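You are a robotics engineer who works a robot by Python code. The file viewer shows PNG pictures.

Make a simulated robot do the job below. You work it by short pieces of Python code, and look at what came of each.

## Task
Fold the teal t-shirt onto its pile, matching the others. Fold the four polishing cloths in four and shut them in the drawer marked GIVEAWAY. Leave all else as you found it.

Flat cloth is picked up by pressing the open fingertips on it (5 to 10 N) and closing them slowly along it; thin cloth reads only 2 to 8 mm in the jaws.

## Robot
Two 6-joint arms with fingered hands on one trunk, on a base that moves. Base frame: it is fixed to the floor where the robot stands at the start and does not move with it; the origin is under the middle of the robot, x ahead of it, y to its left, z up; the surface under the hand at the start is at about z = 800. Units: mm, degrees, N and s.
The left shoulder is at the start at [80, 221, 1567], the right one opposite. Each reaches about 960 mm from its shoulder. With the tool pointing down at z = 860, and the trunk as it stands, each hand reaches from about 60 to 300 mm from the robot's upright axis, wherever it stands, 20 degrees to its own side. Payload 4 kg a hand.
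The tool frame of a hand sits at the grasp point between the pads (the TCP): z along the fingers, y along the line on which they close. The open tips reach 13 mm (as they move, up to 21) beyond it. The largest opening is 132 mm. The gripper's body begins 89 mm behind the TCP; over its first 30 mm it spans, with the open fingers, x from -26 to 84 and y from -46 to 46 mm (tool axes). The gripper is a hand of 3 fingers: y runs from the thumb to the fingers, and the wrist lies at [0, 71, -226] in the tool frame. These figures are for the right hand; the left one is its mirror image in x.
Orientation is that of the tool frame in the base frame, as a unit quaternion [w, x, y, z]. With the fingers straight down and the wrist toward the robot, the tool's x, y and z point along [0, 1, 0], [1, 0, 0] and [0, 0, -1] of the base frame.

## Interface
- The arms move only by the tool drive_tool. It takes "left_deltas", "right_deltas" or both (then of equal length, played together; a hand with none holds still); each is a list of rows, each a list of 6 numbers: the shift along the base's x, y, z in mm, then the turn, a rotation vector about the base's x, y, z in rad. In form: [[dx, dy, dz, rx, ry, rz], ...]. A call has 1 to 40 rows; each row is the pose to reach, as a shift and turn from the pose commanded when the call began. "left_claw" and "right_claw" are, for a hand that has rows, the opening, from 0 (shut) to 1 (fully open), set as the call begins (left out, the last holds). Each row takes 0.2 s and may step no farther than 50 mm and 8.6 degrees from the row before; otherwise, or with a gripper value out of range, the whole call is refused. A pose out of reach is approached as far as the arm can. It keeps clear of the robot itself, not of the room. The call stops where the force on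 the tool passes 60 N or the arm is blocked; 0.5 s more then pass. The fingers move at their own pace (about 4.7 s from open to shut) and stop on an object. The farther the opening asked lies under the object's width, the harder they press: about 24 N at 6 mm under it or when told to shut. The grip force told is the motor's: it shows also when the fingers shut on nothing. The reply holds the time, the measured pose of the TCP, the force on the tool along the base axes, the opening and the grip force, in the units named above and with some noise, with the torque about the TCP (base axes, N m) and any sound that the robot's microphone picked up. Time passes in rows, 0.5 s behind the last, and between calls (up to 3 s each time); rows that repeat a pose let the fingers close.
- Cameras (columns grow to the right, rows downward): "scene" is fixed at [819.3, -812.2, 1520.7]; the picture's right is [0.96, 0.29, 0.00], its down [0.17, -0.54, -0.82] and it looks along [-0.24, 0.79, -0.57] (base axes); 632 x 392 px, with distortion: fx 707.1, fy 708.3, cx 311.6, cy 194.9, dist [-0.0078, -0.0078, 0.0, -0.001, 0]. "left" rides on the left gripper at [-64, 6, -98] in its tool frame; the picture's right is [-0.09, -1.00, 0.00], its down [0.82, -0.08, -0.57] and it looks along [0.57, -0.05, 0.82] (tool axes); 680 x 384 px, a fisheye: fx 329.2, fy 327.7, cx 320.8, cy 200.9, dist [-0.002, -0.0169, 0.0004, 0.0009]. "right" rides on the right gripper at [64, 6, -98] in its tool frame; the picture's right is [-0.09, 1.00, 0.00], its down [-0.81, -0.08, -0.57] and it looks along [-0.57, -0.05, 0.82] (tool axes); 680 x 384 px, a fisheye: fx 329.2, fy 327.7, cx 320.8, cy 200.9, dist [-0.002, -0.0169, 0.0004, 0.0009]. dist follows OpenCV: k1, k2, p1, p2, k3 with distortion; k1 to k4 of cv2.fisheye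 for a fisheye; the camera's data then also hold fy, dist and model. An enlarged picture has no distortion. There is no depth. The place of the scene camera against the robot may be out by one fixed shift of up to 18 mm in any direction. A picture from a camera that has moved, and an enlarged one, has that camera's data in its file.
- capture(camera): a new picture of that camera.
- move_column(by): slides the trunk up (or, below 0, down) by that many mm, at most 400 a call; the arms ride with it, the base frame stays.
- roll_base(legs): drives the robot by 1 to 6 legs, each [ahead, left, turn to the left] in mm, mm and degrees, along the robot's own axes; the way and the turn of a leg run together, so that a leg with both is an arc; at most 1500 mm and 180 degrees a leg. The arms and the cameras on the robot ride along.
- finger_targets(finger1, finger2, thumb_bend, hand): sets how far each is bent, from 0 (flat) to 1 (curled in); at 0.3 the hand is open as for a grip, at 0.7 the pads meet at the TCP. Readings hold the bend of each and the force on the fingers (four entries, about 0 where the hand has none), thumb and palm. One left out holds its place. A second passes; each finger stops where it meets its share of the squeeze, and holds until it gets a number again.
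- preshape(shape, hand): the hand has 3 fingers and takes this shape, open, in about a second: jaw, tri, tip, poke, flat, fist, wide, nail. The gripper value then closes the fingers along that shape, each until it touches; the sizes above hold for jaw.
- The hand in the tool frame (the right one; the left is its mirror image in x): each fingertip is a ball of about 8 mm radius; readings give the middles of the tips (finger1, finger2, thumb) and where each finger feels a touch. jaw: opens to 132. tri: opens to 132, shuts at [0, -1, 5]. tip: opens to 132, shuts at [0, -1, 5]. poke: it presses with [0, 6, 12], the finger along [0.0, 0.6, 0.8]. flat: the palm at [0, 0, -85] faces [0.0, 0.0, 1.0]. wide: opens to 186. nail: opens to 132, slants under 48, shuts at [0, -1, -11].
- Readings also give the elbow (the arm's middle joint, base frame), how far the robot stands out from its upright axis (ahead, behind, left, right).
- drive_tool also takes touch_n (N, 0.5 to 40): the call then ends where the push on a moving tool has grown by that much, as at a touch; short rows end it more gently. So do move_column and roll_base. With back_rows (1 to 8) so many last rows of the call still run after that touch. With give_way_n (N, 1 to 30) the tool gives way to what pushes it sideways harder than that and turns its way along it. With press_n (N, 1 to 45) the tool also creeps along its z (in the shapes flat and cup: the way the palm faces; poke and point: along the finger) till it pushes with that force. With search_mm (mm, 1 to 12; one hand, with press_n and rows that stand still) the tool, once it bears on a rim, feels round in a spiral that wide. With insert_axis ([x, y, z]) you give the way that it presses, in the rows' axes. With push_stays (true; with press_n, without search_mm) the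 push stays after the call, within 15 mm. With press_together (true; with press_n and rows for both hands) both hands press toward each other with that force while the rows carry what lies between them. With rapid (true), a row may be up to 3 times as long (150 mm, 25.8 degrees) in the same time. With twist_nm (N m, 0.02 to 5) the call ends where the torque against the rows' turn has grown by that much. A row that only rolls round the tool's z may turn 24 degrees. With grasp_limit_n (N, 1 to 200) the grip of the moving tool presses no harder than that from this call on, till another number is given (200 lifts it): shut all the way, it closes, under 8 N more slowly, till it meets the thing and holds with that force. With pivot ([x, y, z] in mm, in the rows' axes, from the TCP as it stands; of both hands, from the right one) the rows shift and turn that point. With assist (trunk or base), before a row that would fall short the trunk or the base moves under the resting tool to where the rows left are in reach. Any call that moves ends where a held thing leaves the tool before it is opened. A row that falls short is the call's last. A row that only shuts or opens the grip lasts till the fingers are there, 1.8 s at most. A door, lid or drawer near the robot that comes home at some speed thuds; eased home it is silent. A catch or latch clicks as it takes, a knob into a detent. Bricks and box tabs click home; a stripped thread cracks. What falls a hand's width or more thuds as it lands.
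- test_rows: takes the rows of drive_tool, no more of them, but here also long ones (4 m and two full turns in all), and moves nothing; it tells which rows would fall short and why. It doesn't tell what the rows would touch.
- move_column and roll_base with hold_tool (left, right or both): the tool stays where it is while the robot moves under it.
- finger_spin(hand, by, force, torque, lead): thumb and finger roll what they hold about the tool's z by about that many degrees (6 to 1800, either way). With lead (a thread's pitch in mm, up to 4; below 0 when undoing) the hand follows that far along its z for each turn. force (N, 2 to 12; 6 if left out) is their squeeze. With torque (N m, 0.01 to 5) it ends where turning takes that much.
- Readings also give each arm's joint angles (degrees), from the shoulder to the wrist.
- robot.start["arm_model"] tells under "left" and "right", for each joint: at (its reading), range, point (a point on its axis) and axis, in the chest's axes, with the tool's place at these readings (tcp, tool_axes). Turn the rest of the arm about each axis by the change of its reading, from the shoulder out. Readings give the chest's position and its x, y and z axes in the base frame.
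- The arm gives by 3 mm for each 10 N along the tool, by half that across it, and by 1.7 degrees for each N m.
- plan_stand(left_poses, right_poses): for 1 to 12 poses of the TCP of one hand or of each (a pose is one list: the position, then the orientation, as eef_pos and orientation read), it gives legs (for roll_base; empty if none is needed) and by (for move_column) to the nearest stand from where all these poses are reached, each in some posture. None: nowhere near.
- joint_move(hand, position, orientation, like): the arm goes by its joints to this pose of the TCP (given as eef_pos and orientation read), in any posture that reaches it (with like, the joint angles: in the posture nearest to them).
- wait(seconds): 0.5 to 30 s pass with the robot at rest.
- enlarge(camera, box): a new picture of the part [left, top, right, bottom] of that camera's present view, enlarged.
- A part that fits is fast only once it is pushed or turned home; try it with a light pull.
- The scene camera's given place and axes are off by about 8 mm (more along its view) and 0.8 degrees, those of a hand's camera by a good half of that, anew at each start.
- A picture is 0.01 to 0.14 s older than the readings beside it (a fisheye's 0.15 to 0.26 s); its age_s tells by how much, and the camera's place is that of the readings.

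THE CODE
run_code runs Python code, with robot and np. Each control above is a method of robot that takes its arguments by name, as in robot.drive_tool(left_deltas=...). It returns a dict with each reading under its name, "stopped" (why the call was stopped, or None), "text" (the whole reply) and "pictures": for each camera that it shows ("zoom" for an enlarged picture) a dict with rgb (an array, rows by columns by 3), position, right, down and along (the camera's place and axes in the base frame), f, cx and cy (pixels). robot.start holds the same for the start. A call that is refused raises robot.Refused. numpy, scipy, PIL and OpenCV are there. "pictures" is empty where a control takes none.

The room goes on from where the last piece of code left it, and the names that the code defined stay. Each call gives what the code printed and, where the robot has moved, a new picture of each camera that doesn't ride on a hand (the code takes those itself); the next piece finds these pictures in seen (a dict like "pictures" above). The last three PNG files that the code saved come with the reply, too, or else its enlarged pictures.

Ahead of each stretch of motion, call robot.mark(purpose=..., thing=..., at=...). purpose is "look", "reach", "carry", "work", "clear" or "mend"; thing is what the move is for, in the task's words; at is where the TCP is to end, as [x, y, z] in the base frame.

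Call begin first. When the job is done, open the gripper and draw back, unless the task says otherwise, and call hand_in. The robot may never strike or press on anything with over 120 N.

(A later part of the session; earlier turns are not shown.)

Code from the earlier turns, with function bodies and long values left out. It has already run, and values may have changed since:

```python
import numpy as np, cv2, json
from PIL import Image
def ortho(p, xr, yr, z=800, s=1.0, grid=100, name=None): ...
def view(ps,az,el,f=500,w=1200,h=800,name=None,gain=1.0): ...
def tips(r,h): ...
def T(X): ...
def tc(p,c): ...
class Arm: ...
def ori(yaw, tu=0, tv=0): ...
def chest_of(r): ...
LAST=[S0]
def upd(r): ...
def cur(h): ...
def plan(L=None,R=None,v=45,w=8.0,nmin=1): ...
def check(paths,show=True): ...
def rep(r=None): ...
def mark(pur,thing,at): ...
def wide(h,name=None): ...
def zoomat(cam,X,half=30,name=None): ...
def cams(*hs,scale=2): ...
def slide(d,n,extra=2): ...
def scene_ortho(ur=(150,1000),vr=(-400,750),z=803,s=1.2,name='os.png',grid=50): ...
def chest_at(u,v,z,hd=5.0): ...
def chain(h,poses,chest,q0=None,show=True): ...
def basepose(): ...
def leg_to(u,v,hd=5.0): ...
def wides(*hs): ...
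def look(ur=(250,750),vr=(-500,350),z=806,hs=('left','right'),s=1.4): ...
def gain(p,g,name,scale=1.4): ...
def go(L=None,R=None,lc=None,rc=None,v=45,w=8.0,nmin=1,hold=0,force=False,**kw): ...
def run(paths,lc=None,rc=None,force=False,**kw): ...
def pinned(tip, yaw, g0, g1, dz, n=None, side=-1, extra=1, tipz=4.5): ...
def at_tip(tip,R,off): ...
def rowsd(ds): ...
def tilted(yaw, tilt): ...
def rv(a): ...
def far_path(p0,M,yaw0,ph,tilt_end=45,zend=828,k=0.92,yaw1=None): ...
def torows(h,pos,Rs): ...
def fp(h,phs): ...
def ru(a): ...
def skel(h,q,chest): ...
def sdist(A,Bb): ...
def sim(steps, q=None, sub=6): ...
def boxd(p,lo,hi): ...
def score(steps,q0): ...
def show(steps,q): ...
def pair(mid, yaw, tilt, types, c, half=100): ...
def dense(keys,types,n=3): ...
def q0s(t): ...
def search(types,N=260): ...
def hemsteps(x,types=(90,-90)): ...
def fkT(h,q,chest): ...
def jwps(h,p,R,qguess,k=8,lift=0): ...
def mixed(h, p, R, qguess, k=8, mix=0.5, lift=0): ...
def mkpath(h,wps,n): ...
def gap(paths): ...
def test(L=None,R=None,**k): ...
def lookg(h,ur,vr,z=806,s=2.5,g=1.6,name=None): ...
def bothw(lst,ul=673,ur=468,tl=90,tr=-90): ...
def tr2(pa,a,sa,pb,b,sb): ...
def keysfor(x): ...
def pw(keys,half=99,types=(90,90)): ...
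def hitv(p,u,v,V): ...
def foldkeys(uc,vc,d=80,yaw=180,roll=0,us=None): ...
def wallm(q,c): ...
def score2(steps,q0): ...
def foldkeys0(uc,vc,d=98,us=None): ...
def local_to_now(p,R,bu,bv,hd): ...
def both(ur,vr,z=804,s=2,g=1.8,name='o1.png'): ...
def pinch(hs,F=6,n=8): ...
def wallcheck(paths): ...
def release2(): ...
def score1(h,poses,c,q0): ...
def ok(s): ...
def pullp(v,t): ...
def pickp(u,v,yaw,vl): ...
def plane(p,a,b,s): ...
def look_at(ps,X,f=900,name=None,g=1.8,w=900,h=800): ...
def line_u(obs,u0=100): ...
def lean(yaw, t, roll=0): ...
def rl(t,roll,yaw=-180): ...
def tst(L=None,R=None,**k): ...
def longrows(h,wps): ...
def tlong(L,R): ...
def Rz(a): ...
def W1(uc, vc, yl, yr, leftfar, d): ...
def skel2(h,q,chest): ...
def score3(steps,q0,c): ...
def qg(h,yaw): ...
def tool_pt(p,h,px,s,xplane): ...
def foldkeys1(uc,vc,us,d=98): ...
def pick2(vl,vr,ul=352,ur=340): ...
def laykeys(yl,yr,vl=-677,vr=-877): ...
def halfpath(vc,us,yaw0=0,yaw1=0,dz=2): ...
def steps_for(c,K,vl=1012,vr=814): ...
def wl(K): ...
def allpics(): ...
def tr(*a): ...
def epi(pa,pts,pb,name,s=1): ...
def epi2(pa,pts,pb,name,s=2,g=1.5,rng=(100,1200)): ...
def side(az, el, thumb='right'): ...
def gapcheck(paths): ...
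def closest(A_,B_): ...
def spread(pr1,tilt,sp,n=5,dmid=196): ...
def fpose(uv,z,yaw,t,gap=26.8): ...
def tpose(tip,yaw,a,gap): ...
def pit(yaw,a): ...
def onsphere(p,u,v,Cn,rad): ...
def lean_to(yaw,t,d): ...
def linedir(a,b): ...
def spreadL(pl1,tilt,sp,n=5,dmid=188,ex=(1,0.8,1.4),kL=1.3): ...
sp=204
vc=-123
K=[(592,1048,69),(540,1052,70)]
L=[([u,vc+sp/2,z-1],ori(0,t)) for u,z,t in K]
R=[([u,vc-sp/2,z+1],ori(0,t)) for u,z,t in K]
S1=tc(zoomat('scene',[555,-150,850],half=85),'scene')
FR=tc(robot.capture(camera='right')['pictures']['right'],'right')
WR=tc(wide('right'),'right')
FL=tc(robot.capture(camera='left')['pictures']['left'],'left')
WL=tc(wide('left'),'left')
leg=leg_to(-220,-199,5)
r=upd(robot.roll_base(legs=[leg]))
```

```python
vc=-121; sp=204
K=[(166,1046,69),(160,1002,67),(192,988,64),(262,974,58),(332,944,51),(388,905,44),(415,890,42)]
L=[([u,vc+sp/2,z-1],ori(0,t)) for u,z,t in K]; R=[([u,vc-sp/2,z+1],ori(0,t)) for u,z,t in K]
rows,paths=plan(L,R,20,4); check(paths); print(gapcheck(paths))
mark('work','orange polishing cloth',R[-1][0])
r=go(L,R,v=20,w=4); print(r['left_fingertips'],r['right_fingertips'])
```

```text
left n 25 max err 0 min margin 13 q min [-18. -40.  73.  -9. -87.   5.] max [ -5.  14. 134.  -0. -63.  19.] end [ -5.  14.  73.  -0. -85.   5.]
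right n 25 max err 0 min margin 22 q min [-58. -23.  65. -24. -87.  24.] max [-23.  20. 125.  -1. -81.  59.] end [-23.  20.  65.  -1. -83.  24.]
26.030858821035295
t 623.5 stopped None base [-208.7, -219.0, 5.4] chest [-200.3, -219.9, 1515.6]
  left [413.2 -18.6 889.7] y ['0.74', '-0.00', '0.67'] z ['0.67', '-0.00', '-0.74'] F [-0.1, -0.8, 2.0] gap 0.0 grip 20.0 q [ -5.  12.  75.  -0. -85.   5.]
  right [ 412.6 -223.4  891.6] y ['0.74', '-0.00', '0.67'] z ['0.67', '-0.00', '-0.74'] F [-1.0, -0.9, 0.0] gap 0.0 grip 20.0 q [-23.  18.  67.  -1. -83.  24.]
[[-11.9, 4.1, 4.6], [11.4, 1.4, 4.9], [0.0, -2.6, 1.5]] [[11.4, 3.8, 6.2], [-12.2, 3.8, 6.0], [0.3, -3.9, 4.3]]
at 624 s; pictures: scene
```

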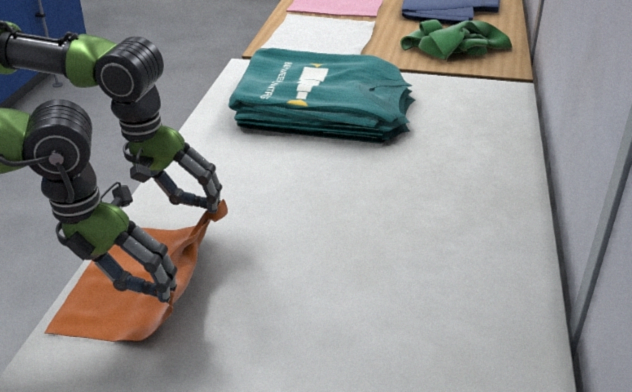

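```python
FR=tc(robot.capture(camera='right')['pictures']['right'],'right'); WR=tc(wide('right'),'right')
FL=tc(robot.capture(camera='left')['pictures']['left'],'left'); WL=tc(wide('left'),'left')
S1=tc(zoomat('scene',[330,-128,830],half=100),'scene'); gain(S1,1.3,'c.png',1.6)
a=ortho(WL,(200,460),(-300,50),z=802,s=2,grid=50); b=ortho(WR,(200,460),(-300,50),z=802,s=2,grid=50)
Image.fromarray(np.clip(np.hstack([a,b])*1.6,0,255).astype(np.uint8)).save('a.png')
ortho(S1,(200,460),(-300,50),z=802,s=2.5,grid=50,name='b.png');
```

```text
at 624 s; pictures: c.png, a.png, b.png
```

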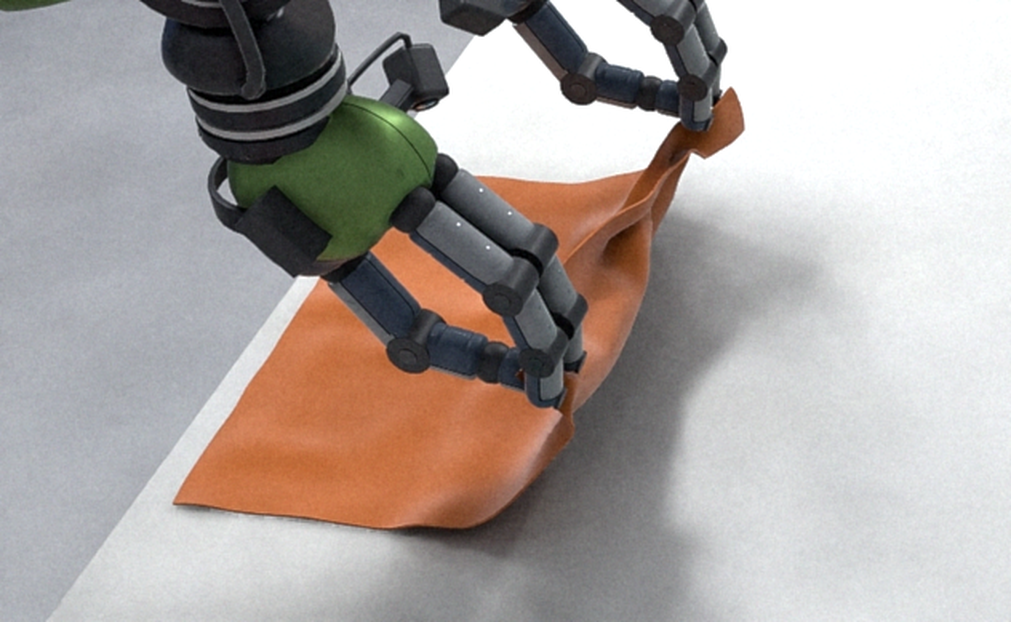

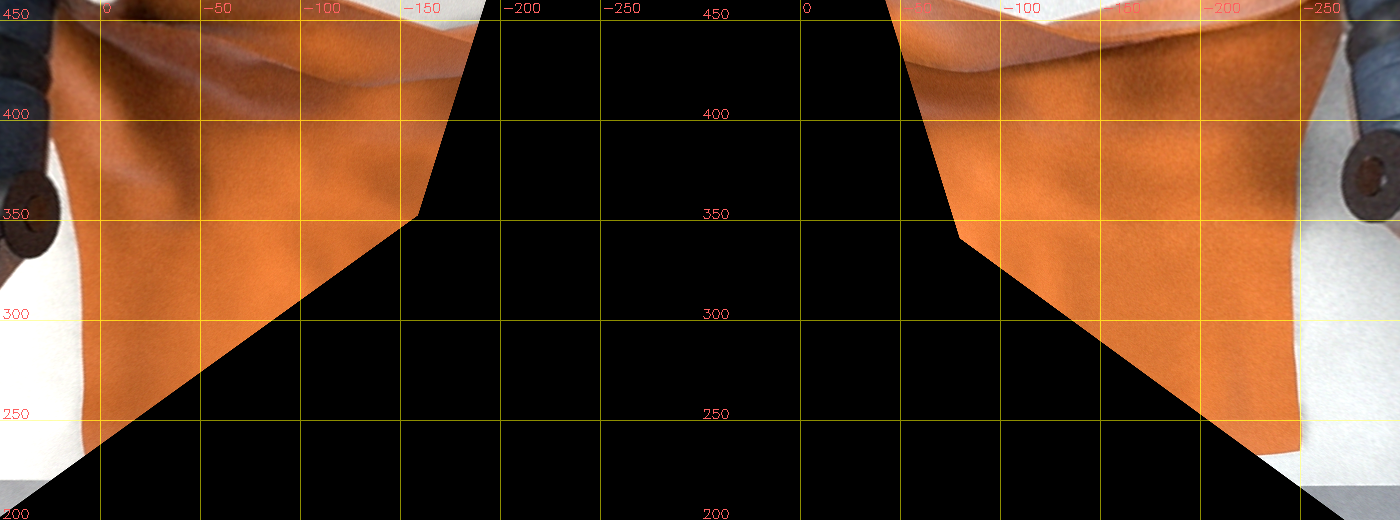

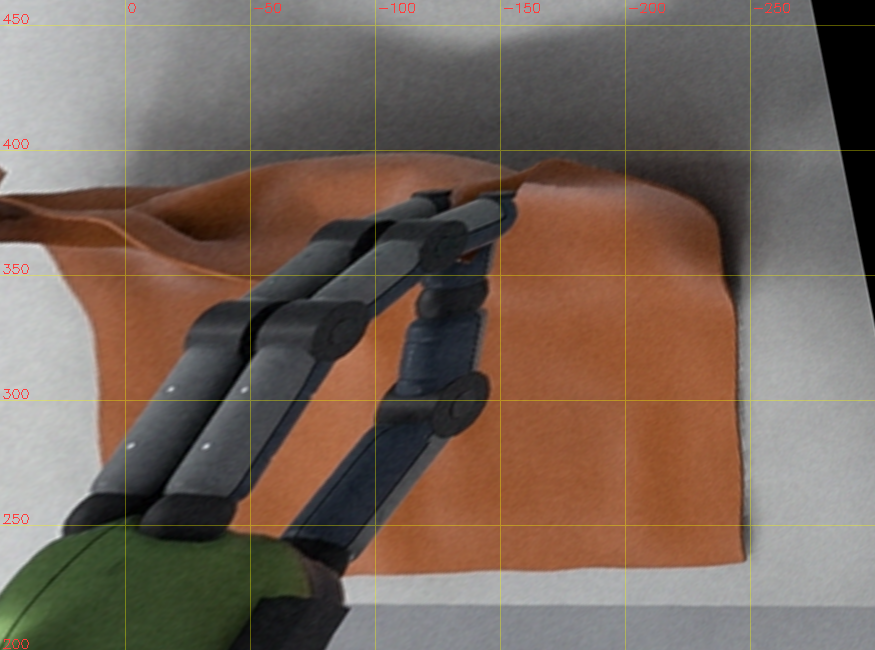

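```python
S3=tc(zoomat('scene',[415,-25,880],half=30),'scene'); gain(S3,1.4,'b.png',1.6)
VL=look_at([WL,FL],[420,-25,880],f=1200,name='a.png',g=1.5)
```

```text
at 624 s; pictures: b.png, a.png
```

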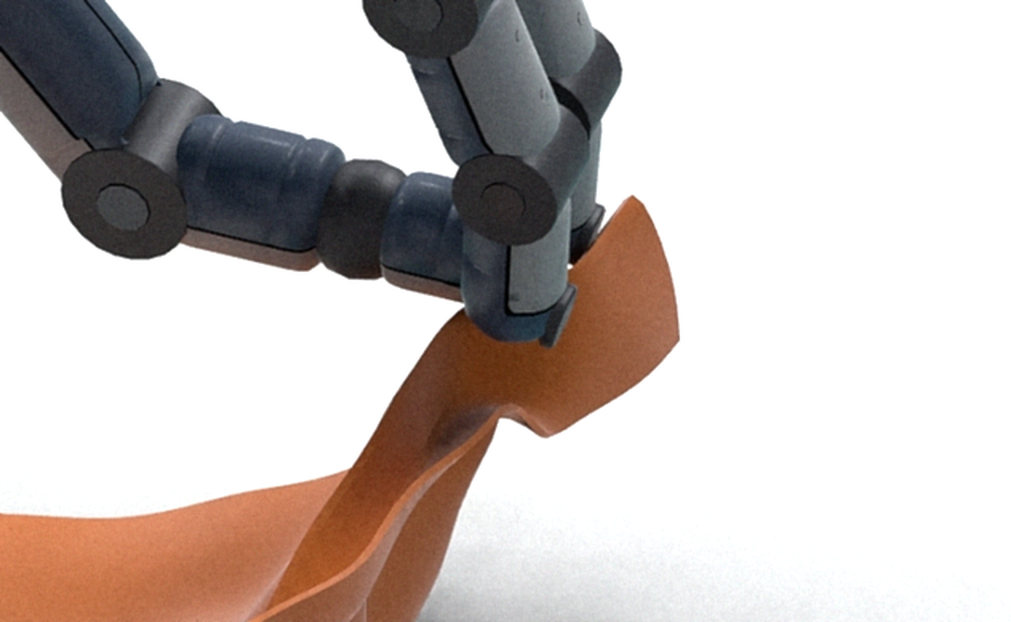

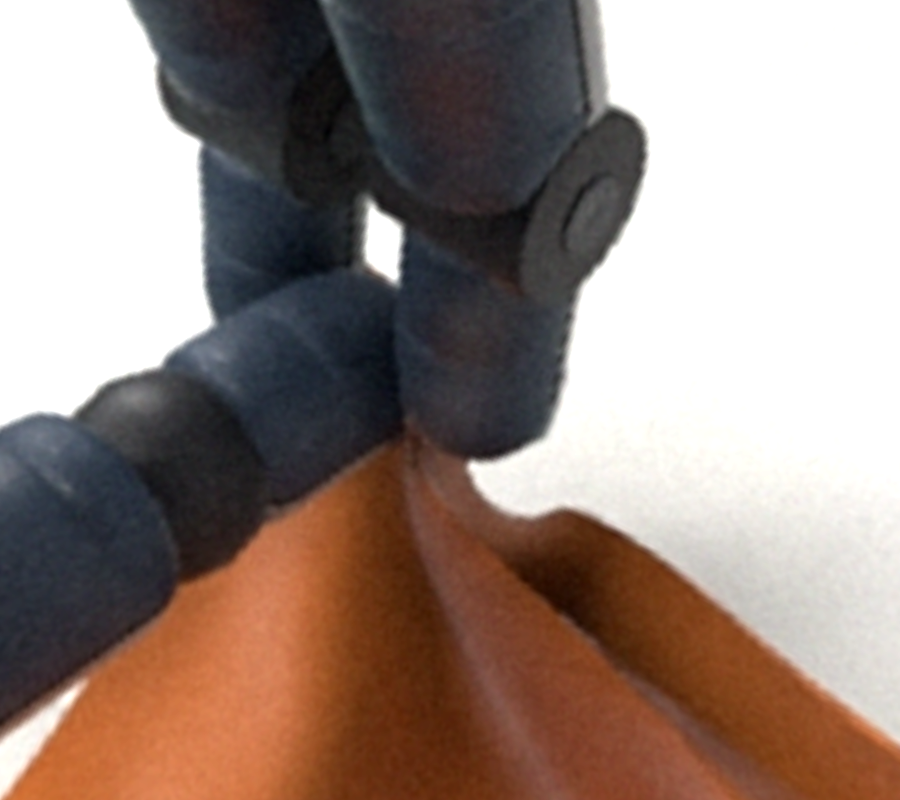

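```python
K=[(388,899,43,0.2),(352,902,44,0.45),(316,890,45,0.7),(284,863,45,0.9),(260,829,45,1)]
L=[([u+2*f,-19-4*f,z],ori(0,t)) for u,z,t,f in K]; R=[([u-2*f,-223-6*f,z],ori(0,t)) for u,z,t,f in K]
mark('work','orange polishing cloth',R[-1][0])
r=go(L,R,v=18,w=4); print(r['left_fingertips'],r['right_fingertips'])
FR=tc(robot.capture(camera='right')['pictures']['right'],'right'); WR=tc(wide('right'),'right')
FL=tc(robot.capture(camera='left')['pictures']['left'],'left'); WL=tc(wide('left'),'left')
S1=tc(zoomat('scene',[300,-128,820],half=90),'scene'); gain(S1,1.3,'c.png',1.6)
a=ortho(WL,(180,420),(-300,50),z=806,s=2,grid=50); b=ortho(WR,(180,420),(-300,50),z=806,s=2,grid=50)
Image.fromarray(np.clip(np.hstack([a,b])*1.6,0,255).astype(np.uint8)).save('a.png')
```

```text
t 626.9 stopped None base [-208.7, -219.0, 5.4] chest [-202.3, -220.3, 1515.6]
  left [261.5 -24.  828.9] y ['0.71', '0.00', '0.71'] z ['0.71', '-0.00', '-0.71'] F [0.1, -0.4, 1.9] gap 0.0 grip 20.0 q [ -9. -10.  90.  -1. -75.   8.]
  right [ 258.4 -228.4  829.2] y ['0.71', '0.00', '0.71'] z ['0.71', '0.00', '-0.71'] F [-0.5, -0.8, 0.4] gap 0.0 grip 20.1 q [-33.  -3.  83.  -3. -75.  34.]
[[-11.9, 4.1, 4.6], [11.4, 1.4, 4.9], [0.0, -2.6, 1.5]] [[11.4, 3.8, 6.2], [-12.2, 3.8, 6.0], [0.3, -3.9, 4.3]]
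at 627 s; pictures: scene, c.png, a.png
```

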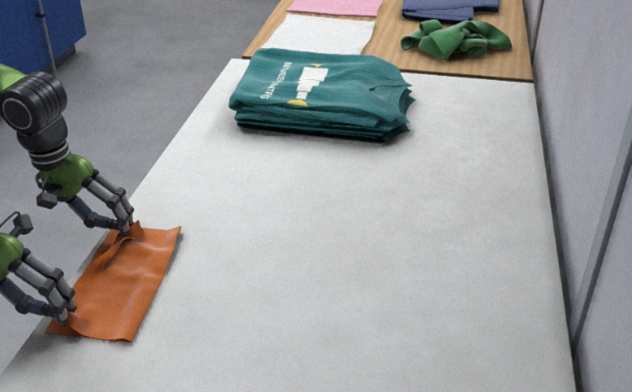

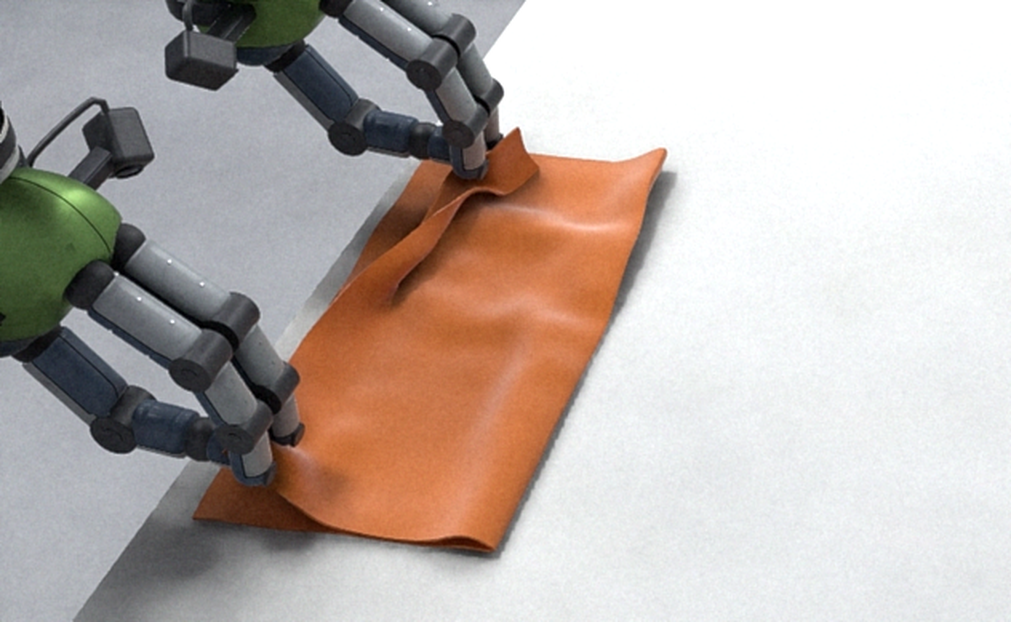

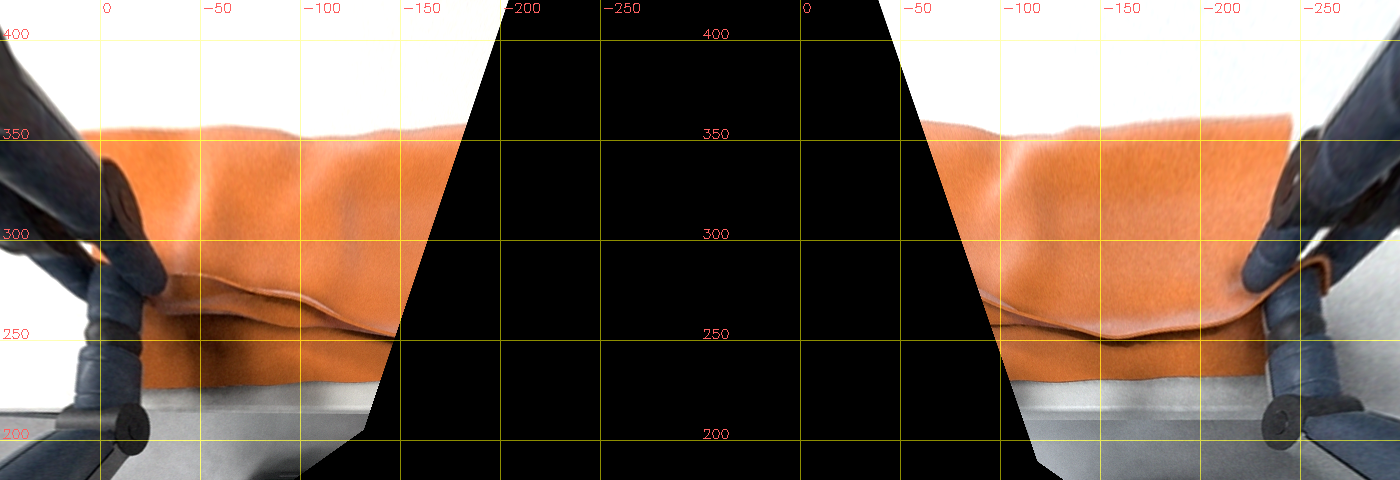

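```python
pl,_=cur('left'); pr,_=cur('right')
K=[([-1.5,0,3],43,2),([-8,0,5],39,4),([-24,0,8],35,5.5),([-42,0,22],33,7),([-52,0,55],33,8.5)]
mark('clear','orange polishing cloth',pr+K[-1][0])
r=go([(pl+d,ori(0,t),s) for d,t,s in K],[(pr+d,ori(0,t),s) for d,t,s in K],lc=0.22,rc=0.22,nmin=9)
FR=tc(robot.capture(camera='right')['pictures']['right'],'right'); WR=tc(wide('right'),'right')
FL=tc(robot.capture(camera='left')['pictures']['left'],'left'); WL=tc(wide('left'),'left')
S1=tc(zoomat('scene',[300,-128,820],half=90),'scene'); gain(S1,1.3,'c.png',1.6)
a=ortho(WL,(180,420),(-300,50),z=806,s=2,grid=50); b=ortho(WR,(180,420),(-300,50),z=806,s=2,grid=50)
Image.fromarray(np.clip(np.hstack([a,b])*1.4,0,255).astype(np.uint8)).save('a.png')
ortho(S1,(180,420),(-300,50),z=805,s=2.5,grid=50,name='b.png');
```

```text
t 629.2 stopped None base [-208.7, -219.0, 5.4] chest [-202.4, -220.3, 1515.6]
  left [209.8 -23.7 883.6] y ['0.84', '-0.00', '0.55'] z ['0.55', '-0.00', '-0.84'] F [-0.1, 0.0, 1.3] gap 30.1 grip 0.1 q [ -9. -13. 105.   1. -98.   9.]
  right [ 206.3 -228.2  884. ] y ['0.84', '0.01', '0.54'] z ['0.54', '0.00', '-0.84'] F [-0.7, -1.0, -0.2] gap 28.1 grip 0.1 q [-34.  -6.  98.   4. -98.  35.]
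at 629 s; pictures: scene, c.png, a.png, b.png
```

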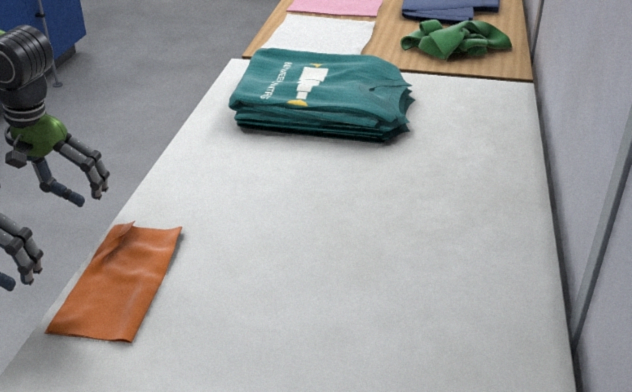

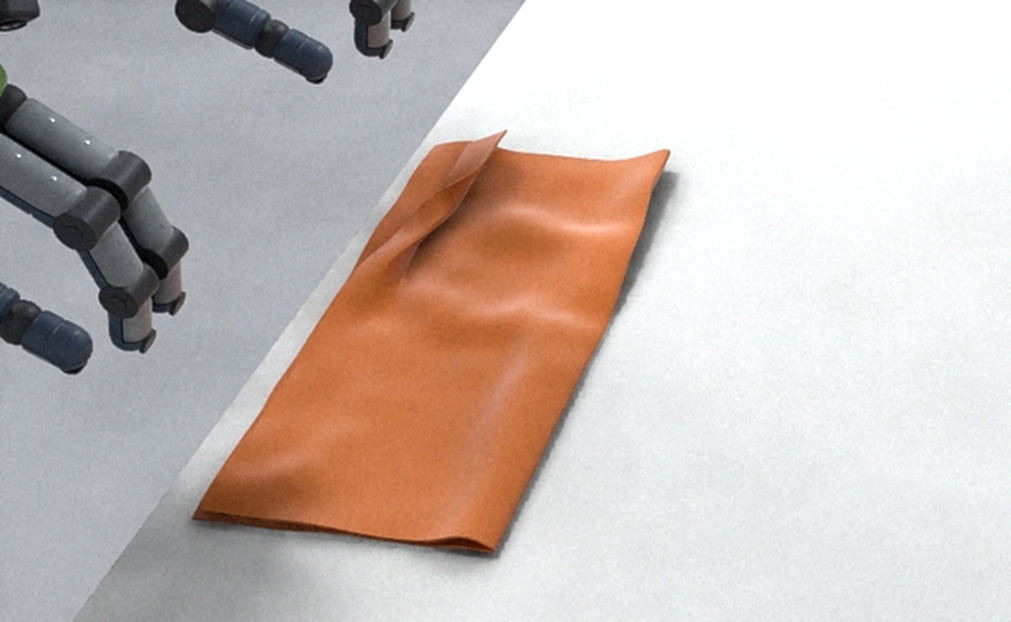

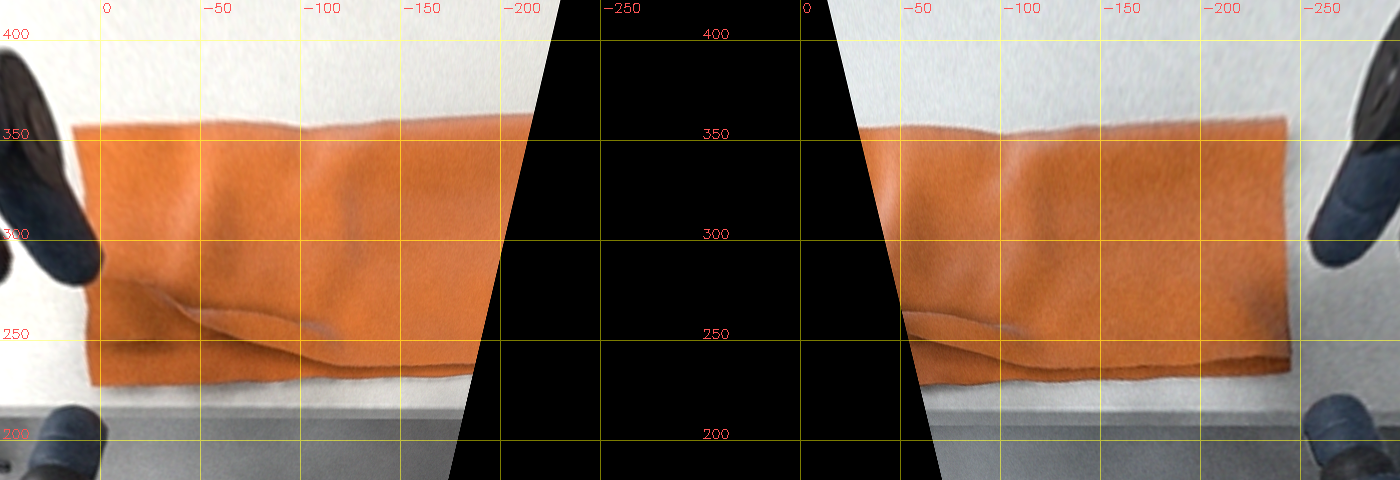

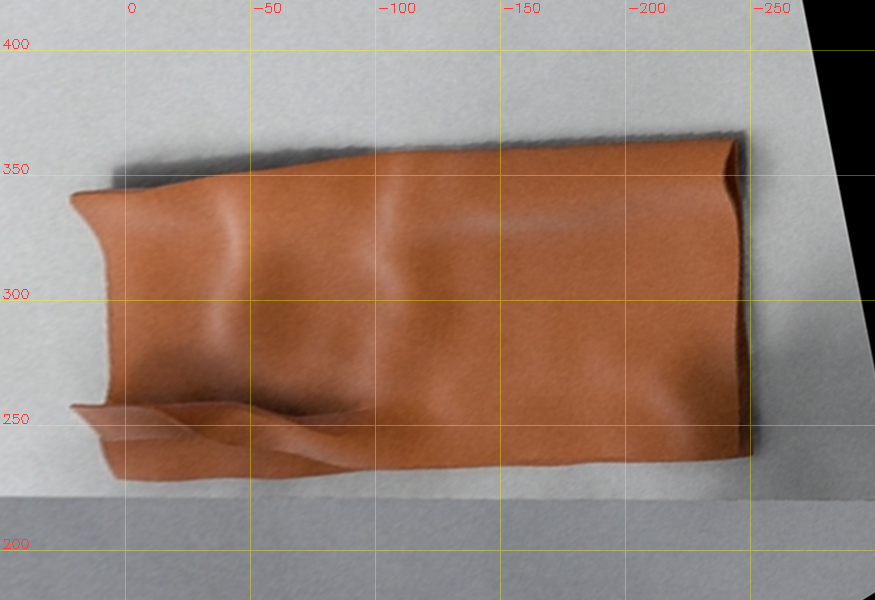

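```python
VL=look_at([WL,FL],[265,-10,815],f=1200,name='a.png',g=1.3)
S3=tc(zoomat('scene',[265,-30,815],half=36),'scene'); gain(S3,1.3,'b.png',1.6)
```

```text
at 629 s; pictures: a.png, b.png
```

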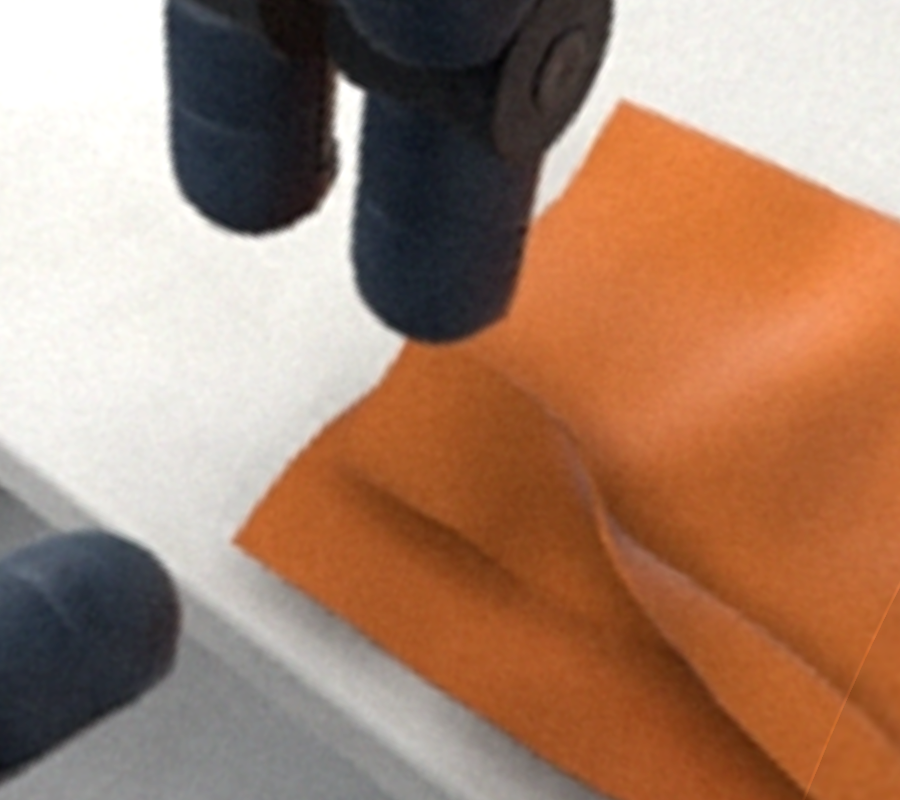

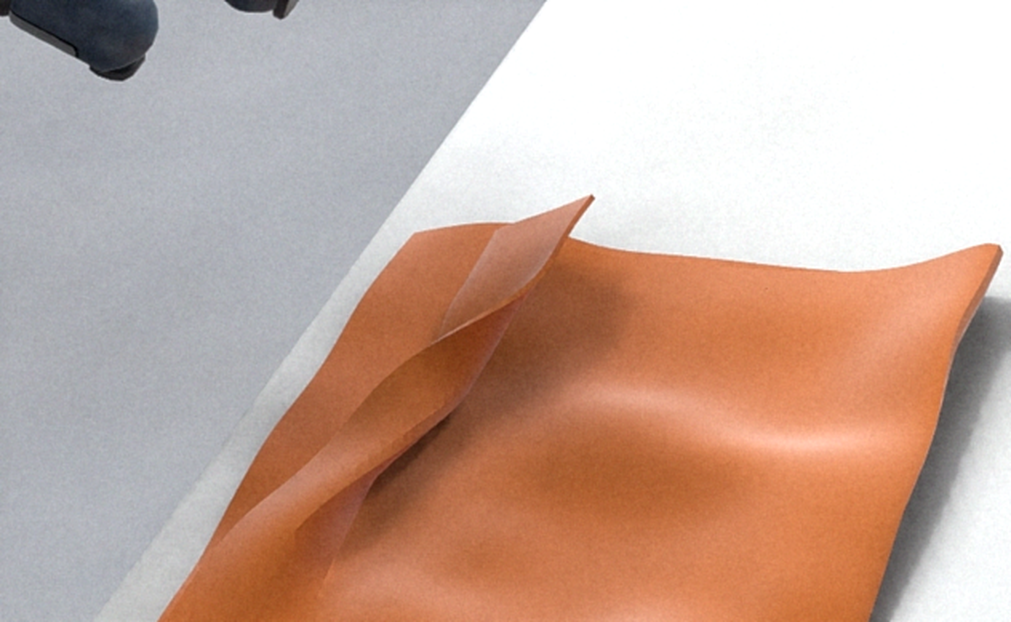

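```python
c=chest_of(LAST[0])
def fp(u,v,z,t,gap=45):   # finger balls at (u,v,z), yaw 0, tilt t (thumb lower for t>0)
    R_=ori(0,t); return (np.array([u,v,z])-R_@np.array([0,gap/2+8.3,5.2]),R_)
st=[fp(268,-16,858,16),fp(294,-14,835,6),fp(293,-14,814,1),fp(272,-14,814,3),fp(250,-14,814,8),fp(226,-14,814,12),fp(215,-20,835,16)]
chain('left',st,c)
print('pinch')
for yw in (-90,90):
    chain('left',[(np.array([292,-118,z]),ori(yw,t)) for z,t in((870,12),(835,2),(816,0))],c,q0=np.array([-20,10,70,0,-105,(110 if yw<0 else -70)]))
```

```text
left [237. -16. 855.] [  -6.    2.   85.    2. -112.    6.] e 0 m 3 elbow [ -96.   15. 1143.] wrist [ 243.  -16. 1091.]
   left [263. -14. 837.] [  -5.   14.   67.    3. -115.    5.] e 0 m 0 elbow [ -21.   10. 1161.] wrist [ 310.  -14. 1069.]
   left [262. -14. 819.] [  -5.   19.   55.    3. -113.    4.] e 0 m 2 elbow [  11.    8. 1174.] wrist [ 329.  -14. 1046.]
   left [241. -14. 818.] [  -5.   13.   63.    3. -114.    5.] e 0 m 1 elbow [ -24.   10. 1160.] wrist [ 300.  -14. 1047.]
   left [219. -14. 815.] [  -5.    6.   73.    3. -112.    5.] e 0 m 3 elbow [ -71.   13. 1147.] wrist [ 257.  -14. 1048.]
   left [195. -14. 813.] [  -6.   -0.   81.    3. -109.    5.] e 0 m 6 elbow [-113.   16. 1141.] wrist [ 217.  -14. 1048.]
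   left [184. -20. 832.] [  -7.   -5.   90.    3. -108.    7.] e 0 m 7 elbow [-145.   19. 1139.] wrist [ 190.  -20. 1068.]
pinch
   left [ 292 -118  870] [-29.  11.  75. -40. -96. -58.] e 0 m 19 elbow [ -54.  -30. 1155.] wrist [ 245. -189. 1091.]
   left [ 292 -118  835] [-26.  18.  59. -36. -95. -61.] e 0 m 20 elbow [  -9.  -47. 1172.] wrist [ 284. -189. 1061.]
   left [ 292 -118  816] [-26.  21.  51. -35. -92. -60.] e 0 m 23 elbow [   7.  -54. 1181.] wrist [ 292. -189. 1042.]
   left [ 292 -118  870] [-10.   3.  84.  39. -73.  88.] e 0 m 42 elbow [ -90.   10. 1144.] wrist [ 245.  -47. 1091.]
   left [ 292 -118  835] [ -9.  11.  70.  41. -76.  89.] e 0 m 39 elbow [ -43.    3. 1154.] wrist [ 284.  -47. 1061.]
   left [ 292 -118  816] [ -9.  13.  63.  41. -74.  88.] e 0 m 41 elbow [ -28.    1. 1159.] wrist [ 292.  -47. 1042.]
at 629 s; pictures: none, as the robot has not moved
```

```python
st=[fp(270,-16,858,18),fp(295,-14,834,8),fp(293,-14,814,2),fp(272,-14,813.5,4),fp(250,-14,813.5,8),fp(226,-14,813.5,12),fp(212,-20,835,16)]
ts=[2,3.4,4.8,6.2,7.6,9,10.2]
L=[(p,R_,s) for (p,R_),s in zip(st,ts)]
R=[([195,-300,915],ori(0,39),4),([170,-415,941],ori(0,45),10.2)]
rows,paths=plan(L,R,25,4.5,nmin=16); check(paths); print(gapcheck(paths))
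mark('work','orange polishing cloth',st[-2][0])
r=go(L,R,lc=45/132,v=25,w=4.5,nmin=16)
S1=tc(zoomat('scene',[300,-128,820],half=90),'scene'); gain(S1,1.3,'c.png',1.6)
ortho(S1,(180,420),(-300,50),z=805,s=2.5,grid=50,name='b.png');
```

```text
left n 19 max err 0 min margin 2 q min [  -9.  -11.   56.    1. -113.    4.] max [  -5.   18.  102.    3. -100.    8.] end [  -7.   -6.   90.    3. -108.    7.]
right n 19 max err 0 min margin 17 q min [-33. -28.  98.  -1. -98.   2.] max [ -1.  -6. 121.   4. -89.  34.] end [ -1. -28. 121.  -0. -89.   2.]
32.52333224380763
t 633.5 stopped None base [-208.7, -219.0, 5.4] chest [-202.8, -220.9, 1515.7]
  left [180.2 -20.2 832.6] y ['0.96', '0.00', '0.27'] z ['0.27', '0.00', '-0.96'] F [0.4, 0.0, 0.4] gap 45.6 grip 0.1 q [  -8.   -6.   91.    3. -109.    8.]
  right [ 169.7 -415.5  941. ] y ['0.71', '-0.00', '0.70'] z ['0.70', '0.00', '-0.71'] F [-0.4, -0.2, 0.0] gap 28.1 grip 0.0 q [ -1. -28. 122.   0. -89.   2.]
at 634 s; pictures: scene, c.png, b.png
```

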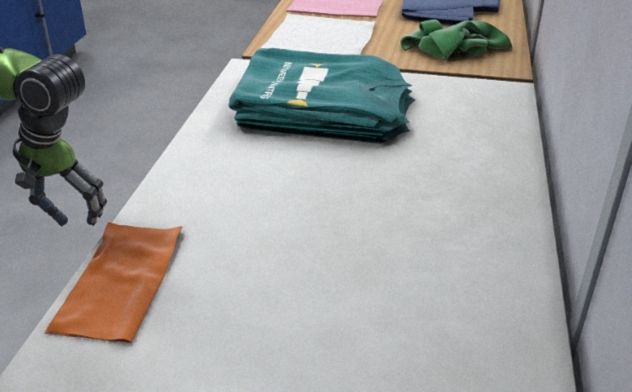

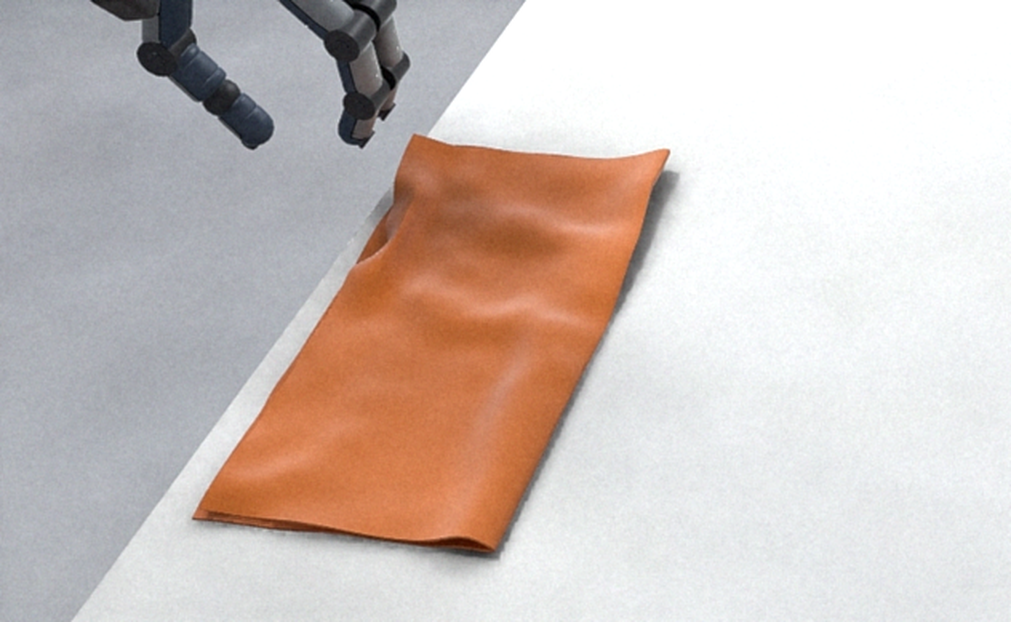

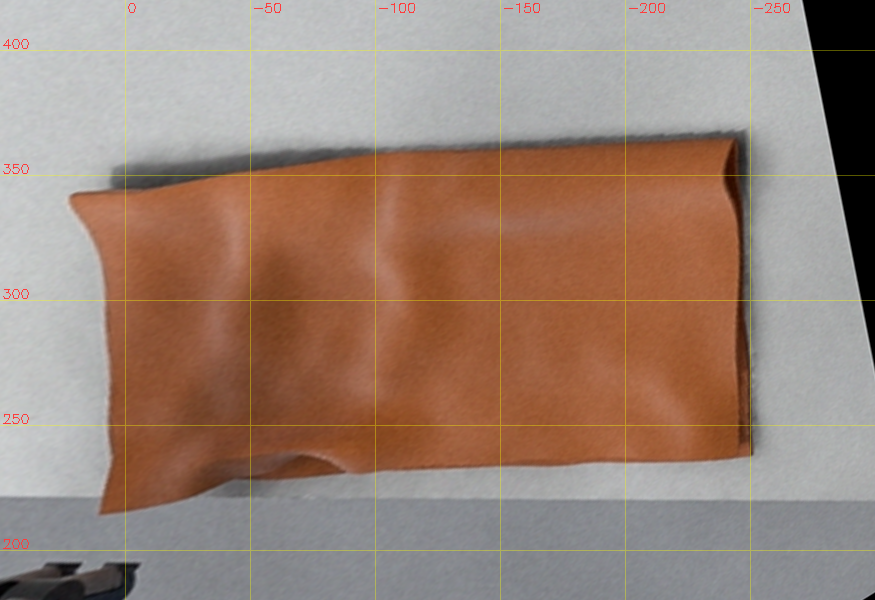

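```python
L=[([215,-55,858],ori(-28,14)),([275,-108,850],ori(-70,5)),([294,-120,832],ori(-88,0)),([294,-120,820],ori(-88,0))]
rows,paths=plan(L,None,30,8); check(paths); print(gapcheck(paths))
mark('reach','orange polishing cloth',[294,-120,816])
r=go(L,v=30,w=8)
FL=tc(robot.capture(camera='left')['pictures']['left'],'left'); WL=tc(wide('left'),'left')
a=ortho(WL,(180,420),(-300,50),z=804,s=2.5,grid=50); Image.fromarray(np.clip(a*1.4,0,255).astype(np.uint8)).save('a.png')
print([T(x).round(1) for x in tips(r,'left')])
```

```text
left n 14 max err 0 min margin 1 q min [ -26.   -5.   50.  -35. -114.  -59.] max [ -8.  22.  90.   2. -93.   6.] end [-26.  22.  50. -35. -93. -58.]
158.25657467216135
t 637.7 stopped None base [-208.7, -219.0, 5.4] chest [-202.1, -221.4, 1515.6]
  left [ 295.2 -119.4  819.4] y ['0.03', '-1.00', '0.01'] z ['-0.00', '-0.01', '-1.00'] F [0.2, 0.2, 0.4] gap 45.6 grip 0.0 q [-26.  21.  52. -35. -93. -59.]
  right [ 169.8 -415.8  940.9] y ['0.71', '-0.00', '0.71'] z ['0.71', '0.00', '-0.71'] F [-0.1, -0.5, -0.3] gap 28.1 grip 0.1 q [ -1. -28. 122.   0. -89.   2.]
[array([ 284.6, -150.9,  815.1]), array([ 307.7, -150. ,  814.8]), array([294.1, -87. , 814.4])]
at 638 s; pictures: scene, a.png
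```

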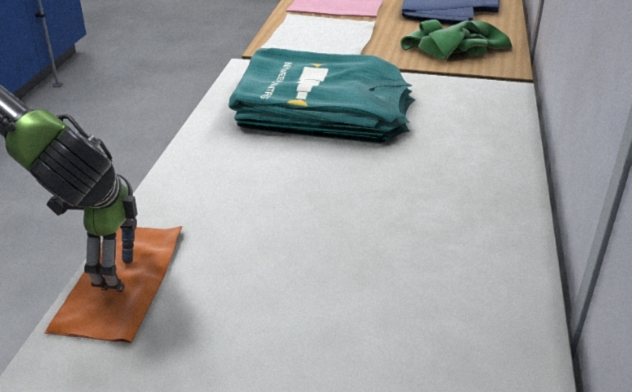

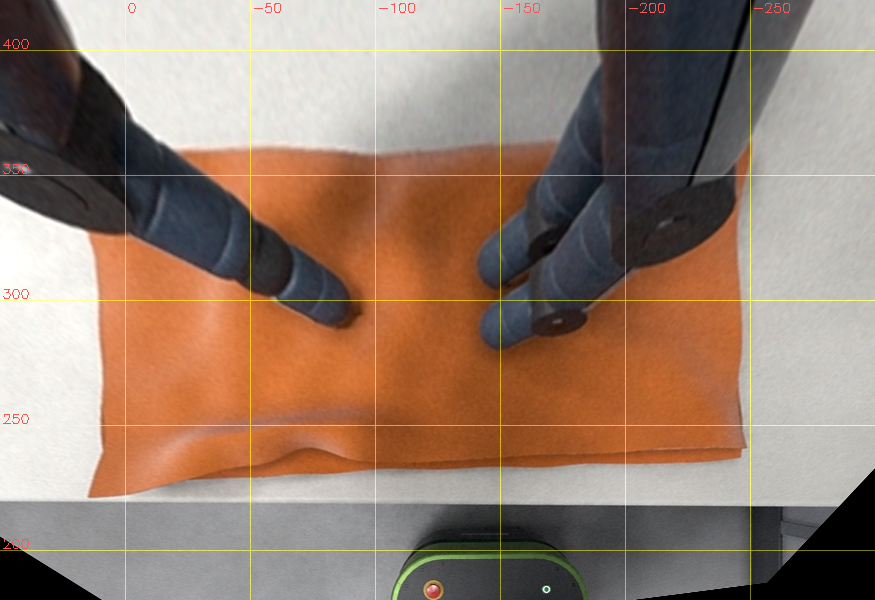

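```python
mark('work','orange polishing cloth',[295,-119,815])
r=pinch(['left'],F=6,n=10)
FL=tc(robot.capture(camera='left')['pictures']['left'],'left'); WL=tc(wide('left'),'left')
a=ortho(WL,(180,420),(-300,50),z=804,s=2.5,grid=50); Image.fromarray(np.clip(a*1.4,0,255).astype(np.uint8)).save('a.png')
S1=tc(zoomat('scene',[300,-120,820],half=70),'scene'); gain(S1,1.3,'c.png',1.6)
```

```text
press [7.7] [np.float64(815.2)]
t 643.5 stopped None base [-208.7, -219.0, 5.4] chest [-202.8, -221.6, 1515.7]
  left [ 295.8 -119.7  815.3] y ['0.03', '-1.00', '0.01'] z ['-0.00', '-0.01', '-1.00'] F [-0.4, 0.4, 5.8] gap 0.0 grip 19.9 q [-26.  22.  50. -35. -92. -58.]
  right [ 169.6 -415.9  940.9] y ['0.71', '-0.00', '0.70'] z ['0.70', '0.00', '-0.71'] F [-0.4, -0.5, -0.1] gap 28.1 grip 0.2 q [ -1. -28. 122.   0. -89.   2.]
left [[-11.4, 5.9, 5.9], [12.2, 4.3, 4.3], [0.2, -7.9, 5.2]]
at 644 s; pictures: scene, a.png, c.png
```

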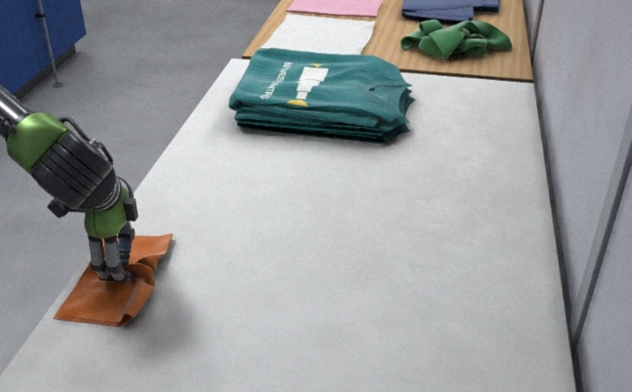

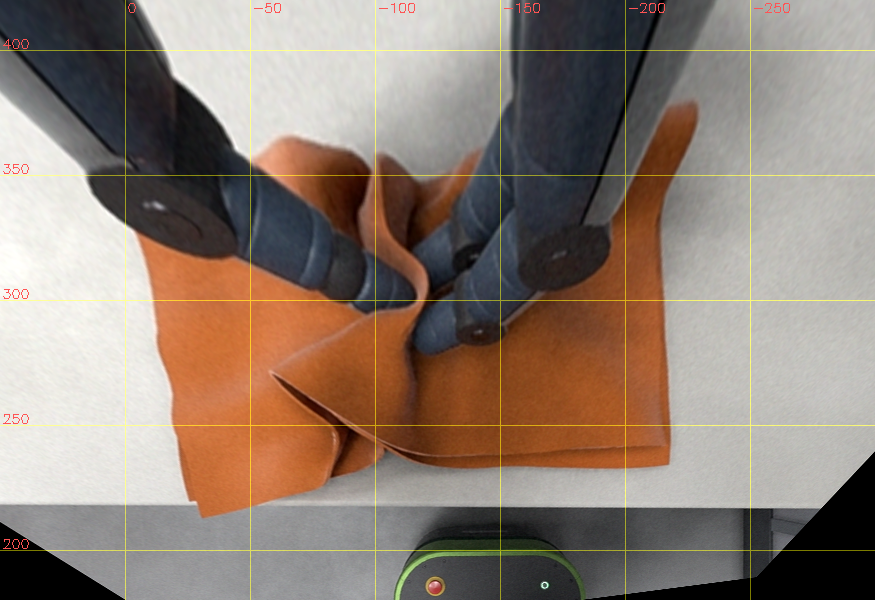

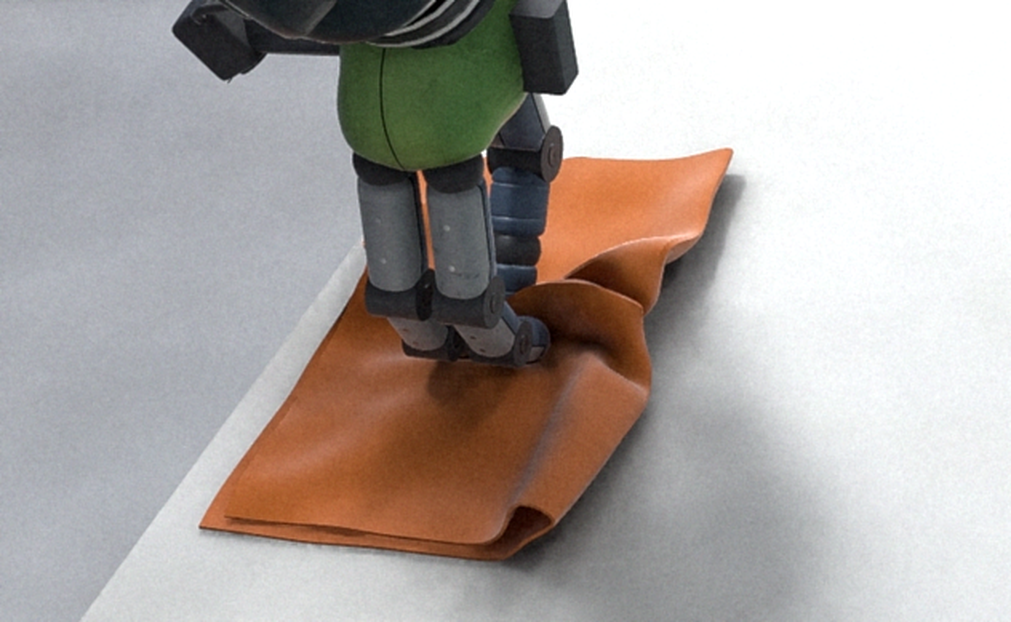

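```python
L=[([296,-120,870],ori(-88,0)),([296,-120,950],ori(-90,0))]
rows,paths=plan(L,None,18,8); check(paths)
mark('work','orange polishing cloth',[296,-120,950])
r=go(L,v=18,w=8); print(r['left_fingertips'])
FL=tc(robot.capture(camera='left')['pictures']['left'],'left'); WL=tc(wide('left'),'left')
VL=look_at([WL,FL],[296,-120,890],f=700,name='a.png',g=1.4)
S1=tc(zoomat('scene',[296,-120,890],half=85),'scene'); gain(S1,1.3,'c.png',1.6)
```

```text
left n 10 max err 0 min margin 3 q min [ -26.   17.   51.  -39. -112.  -75.] max [-26.  22.  80. -35. -93. -59.] end [ -26.   17.   80.  -39. -112.  -75.]
t 646.1 stopped None base [-208.7, -219.0, 5.4] chest [-202.1, -221.4, 1515.6]
  left [ 295.6 -119.8  947.8] y ['0.01', '-1.00', '0.00'] z ['0.01', '-0.00', '-1.00'] F [0.1, 0.4, -0.8] gap 0.0 grip 19.8 q [ -26.   16.   81.  -39. -112.  -74.]
  right [ 169.8 -415.8  940.8] y ['0.71', '-0.00', '0.71'] z ['0.71', '0.00', '-0.71'] F [-0.3, -0.8, 0.0] gap 28.1 grip 0.2 q [ -1. -28. 122.   0. -89.   2.]
[[-11.4, 5.9, 5.9], [12.0, 4.9, 5.4], [0.2, -7.9, 5.2]]
at 647 s; pictures: scene, a.png, c.png
```

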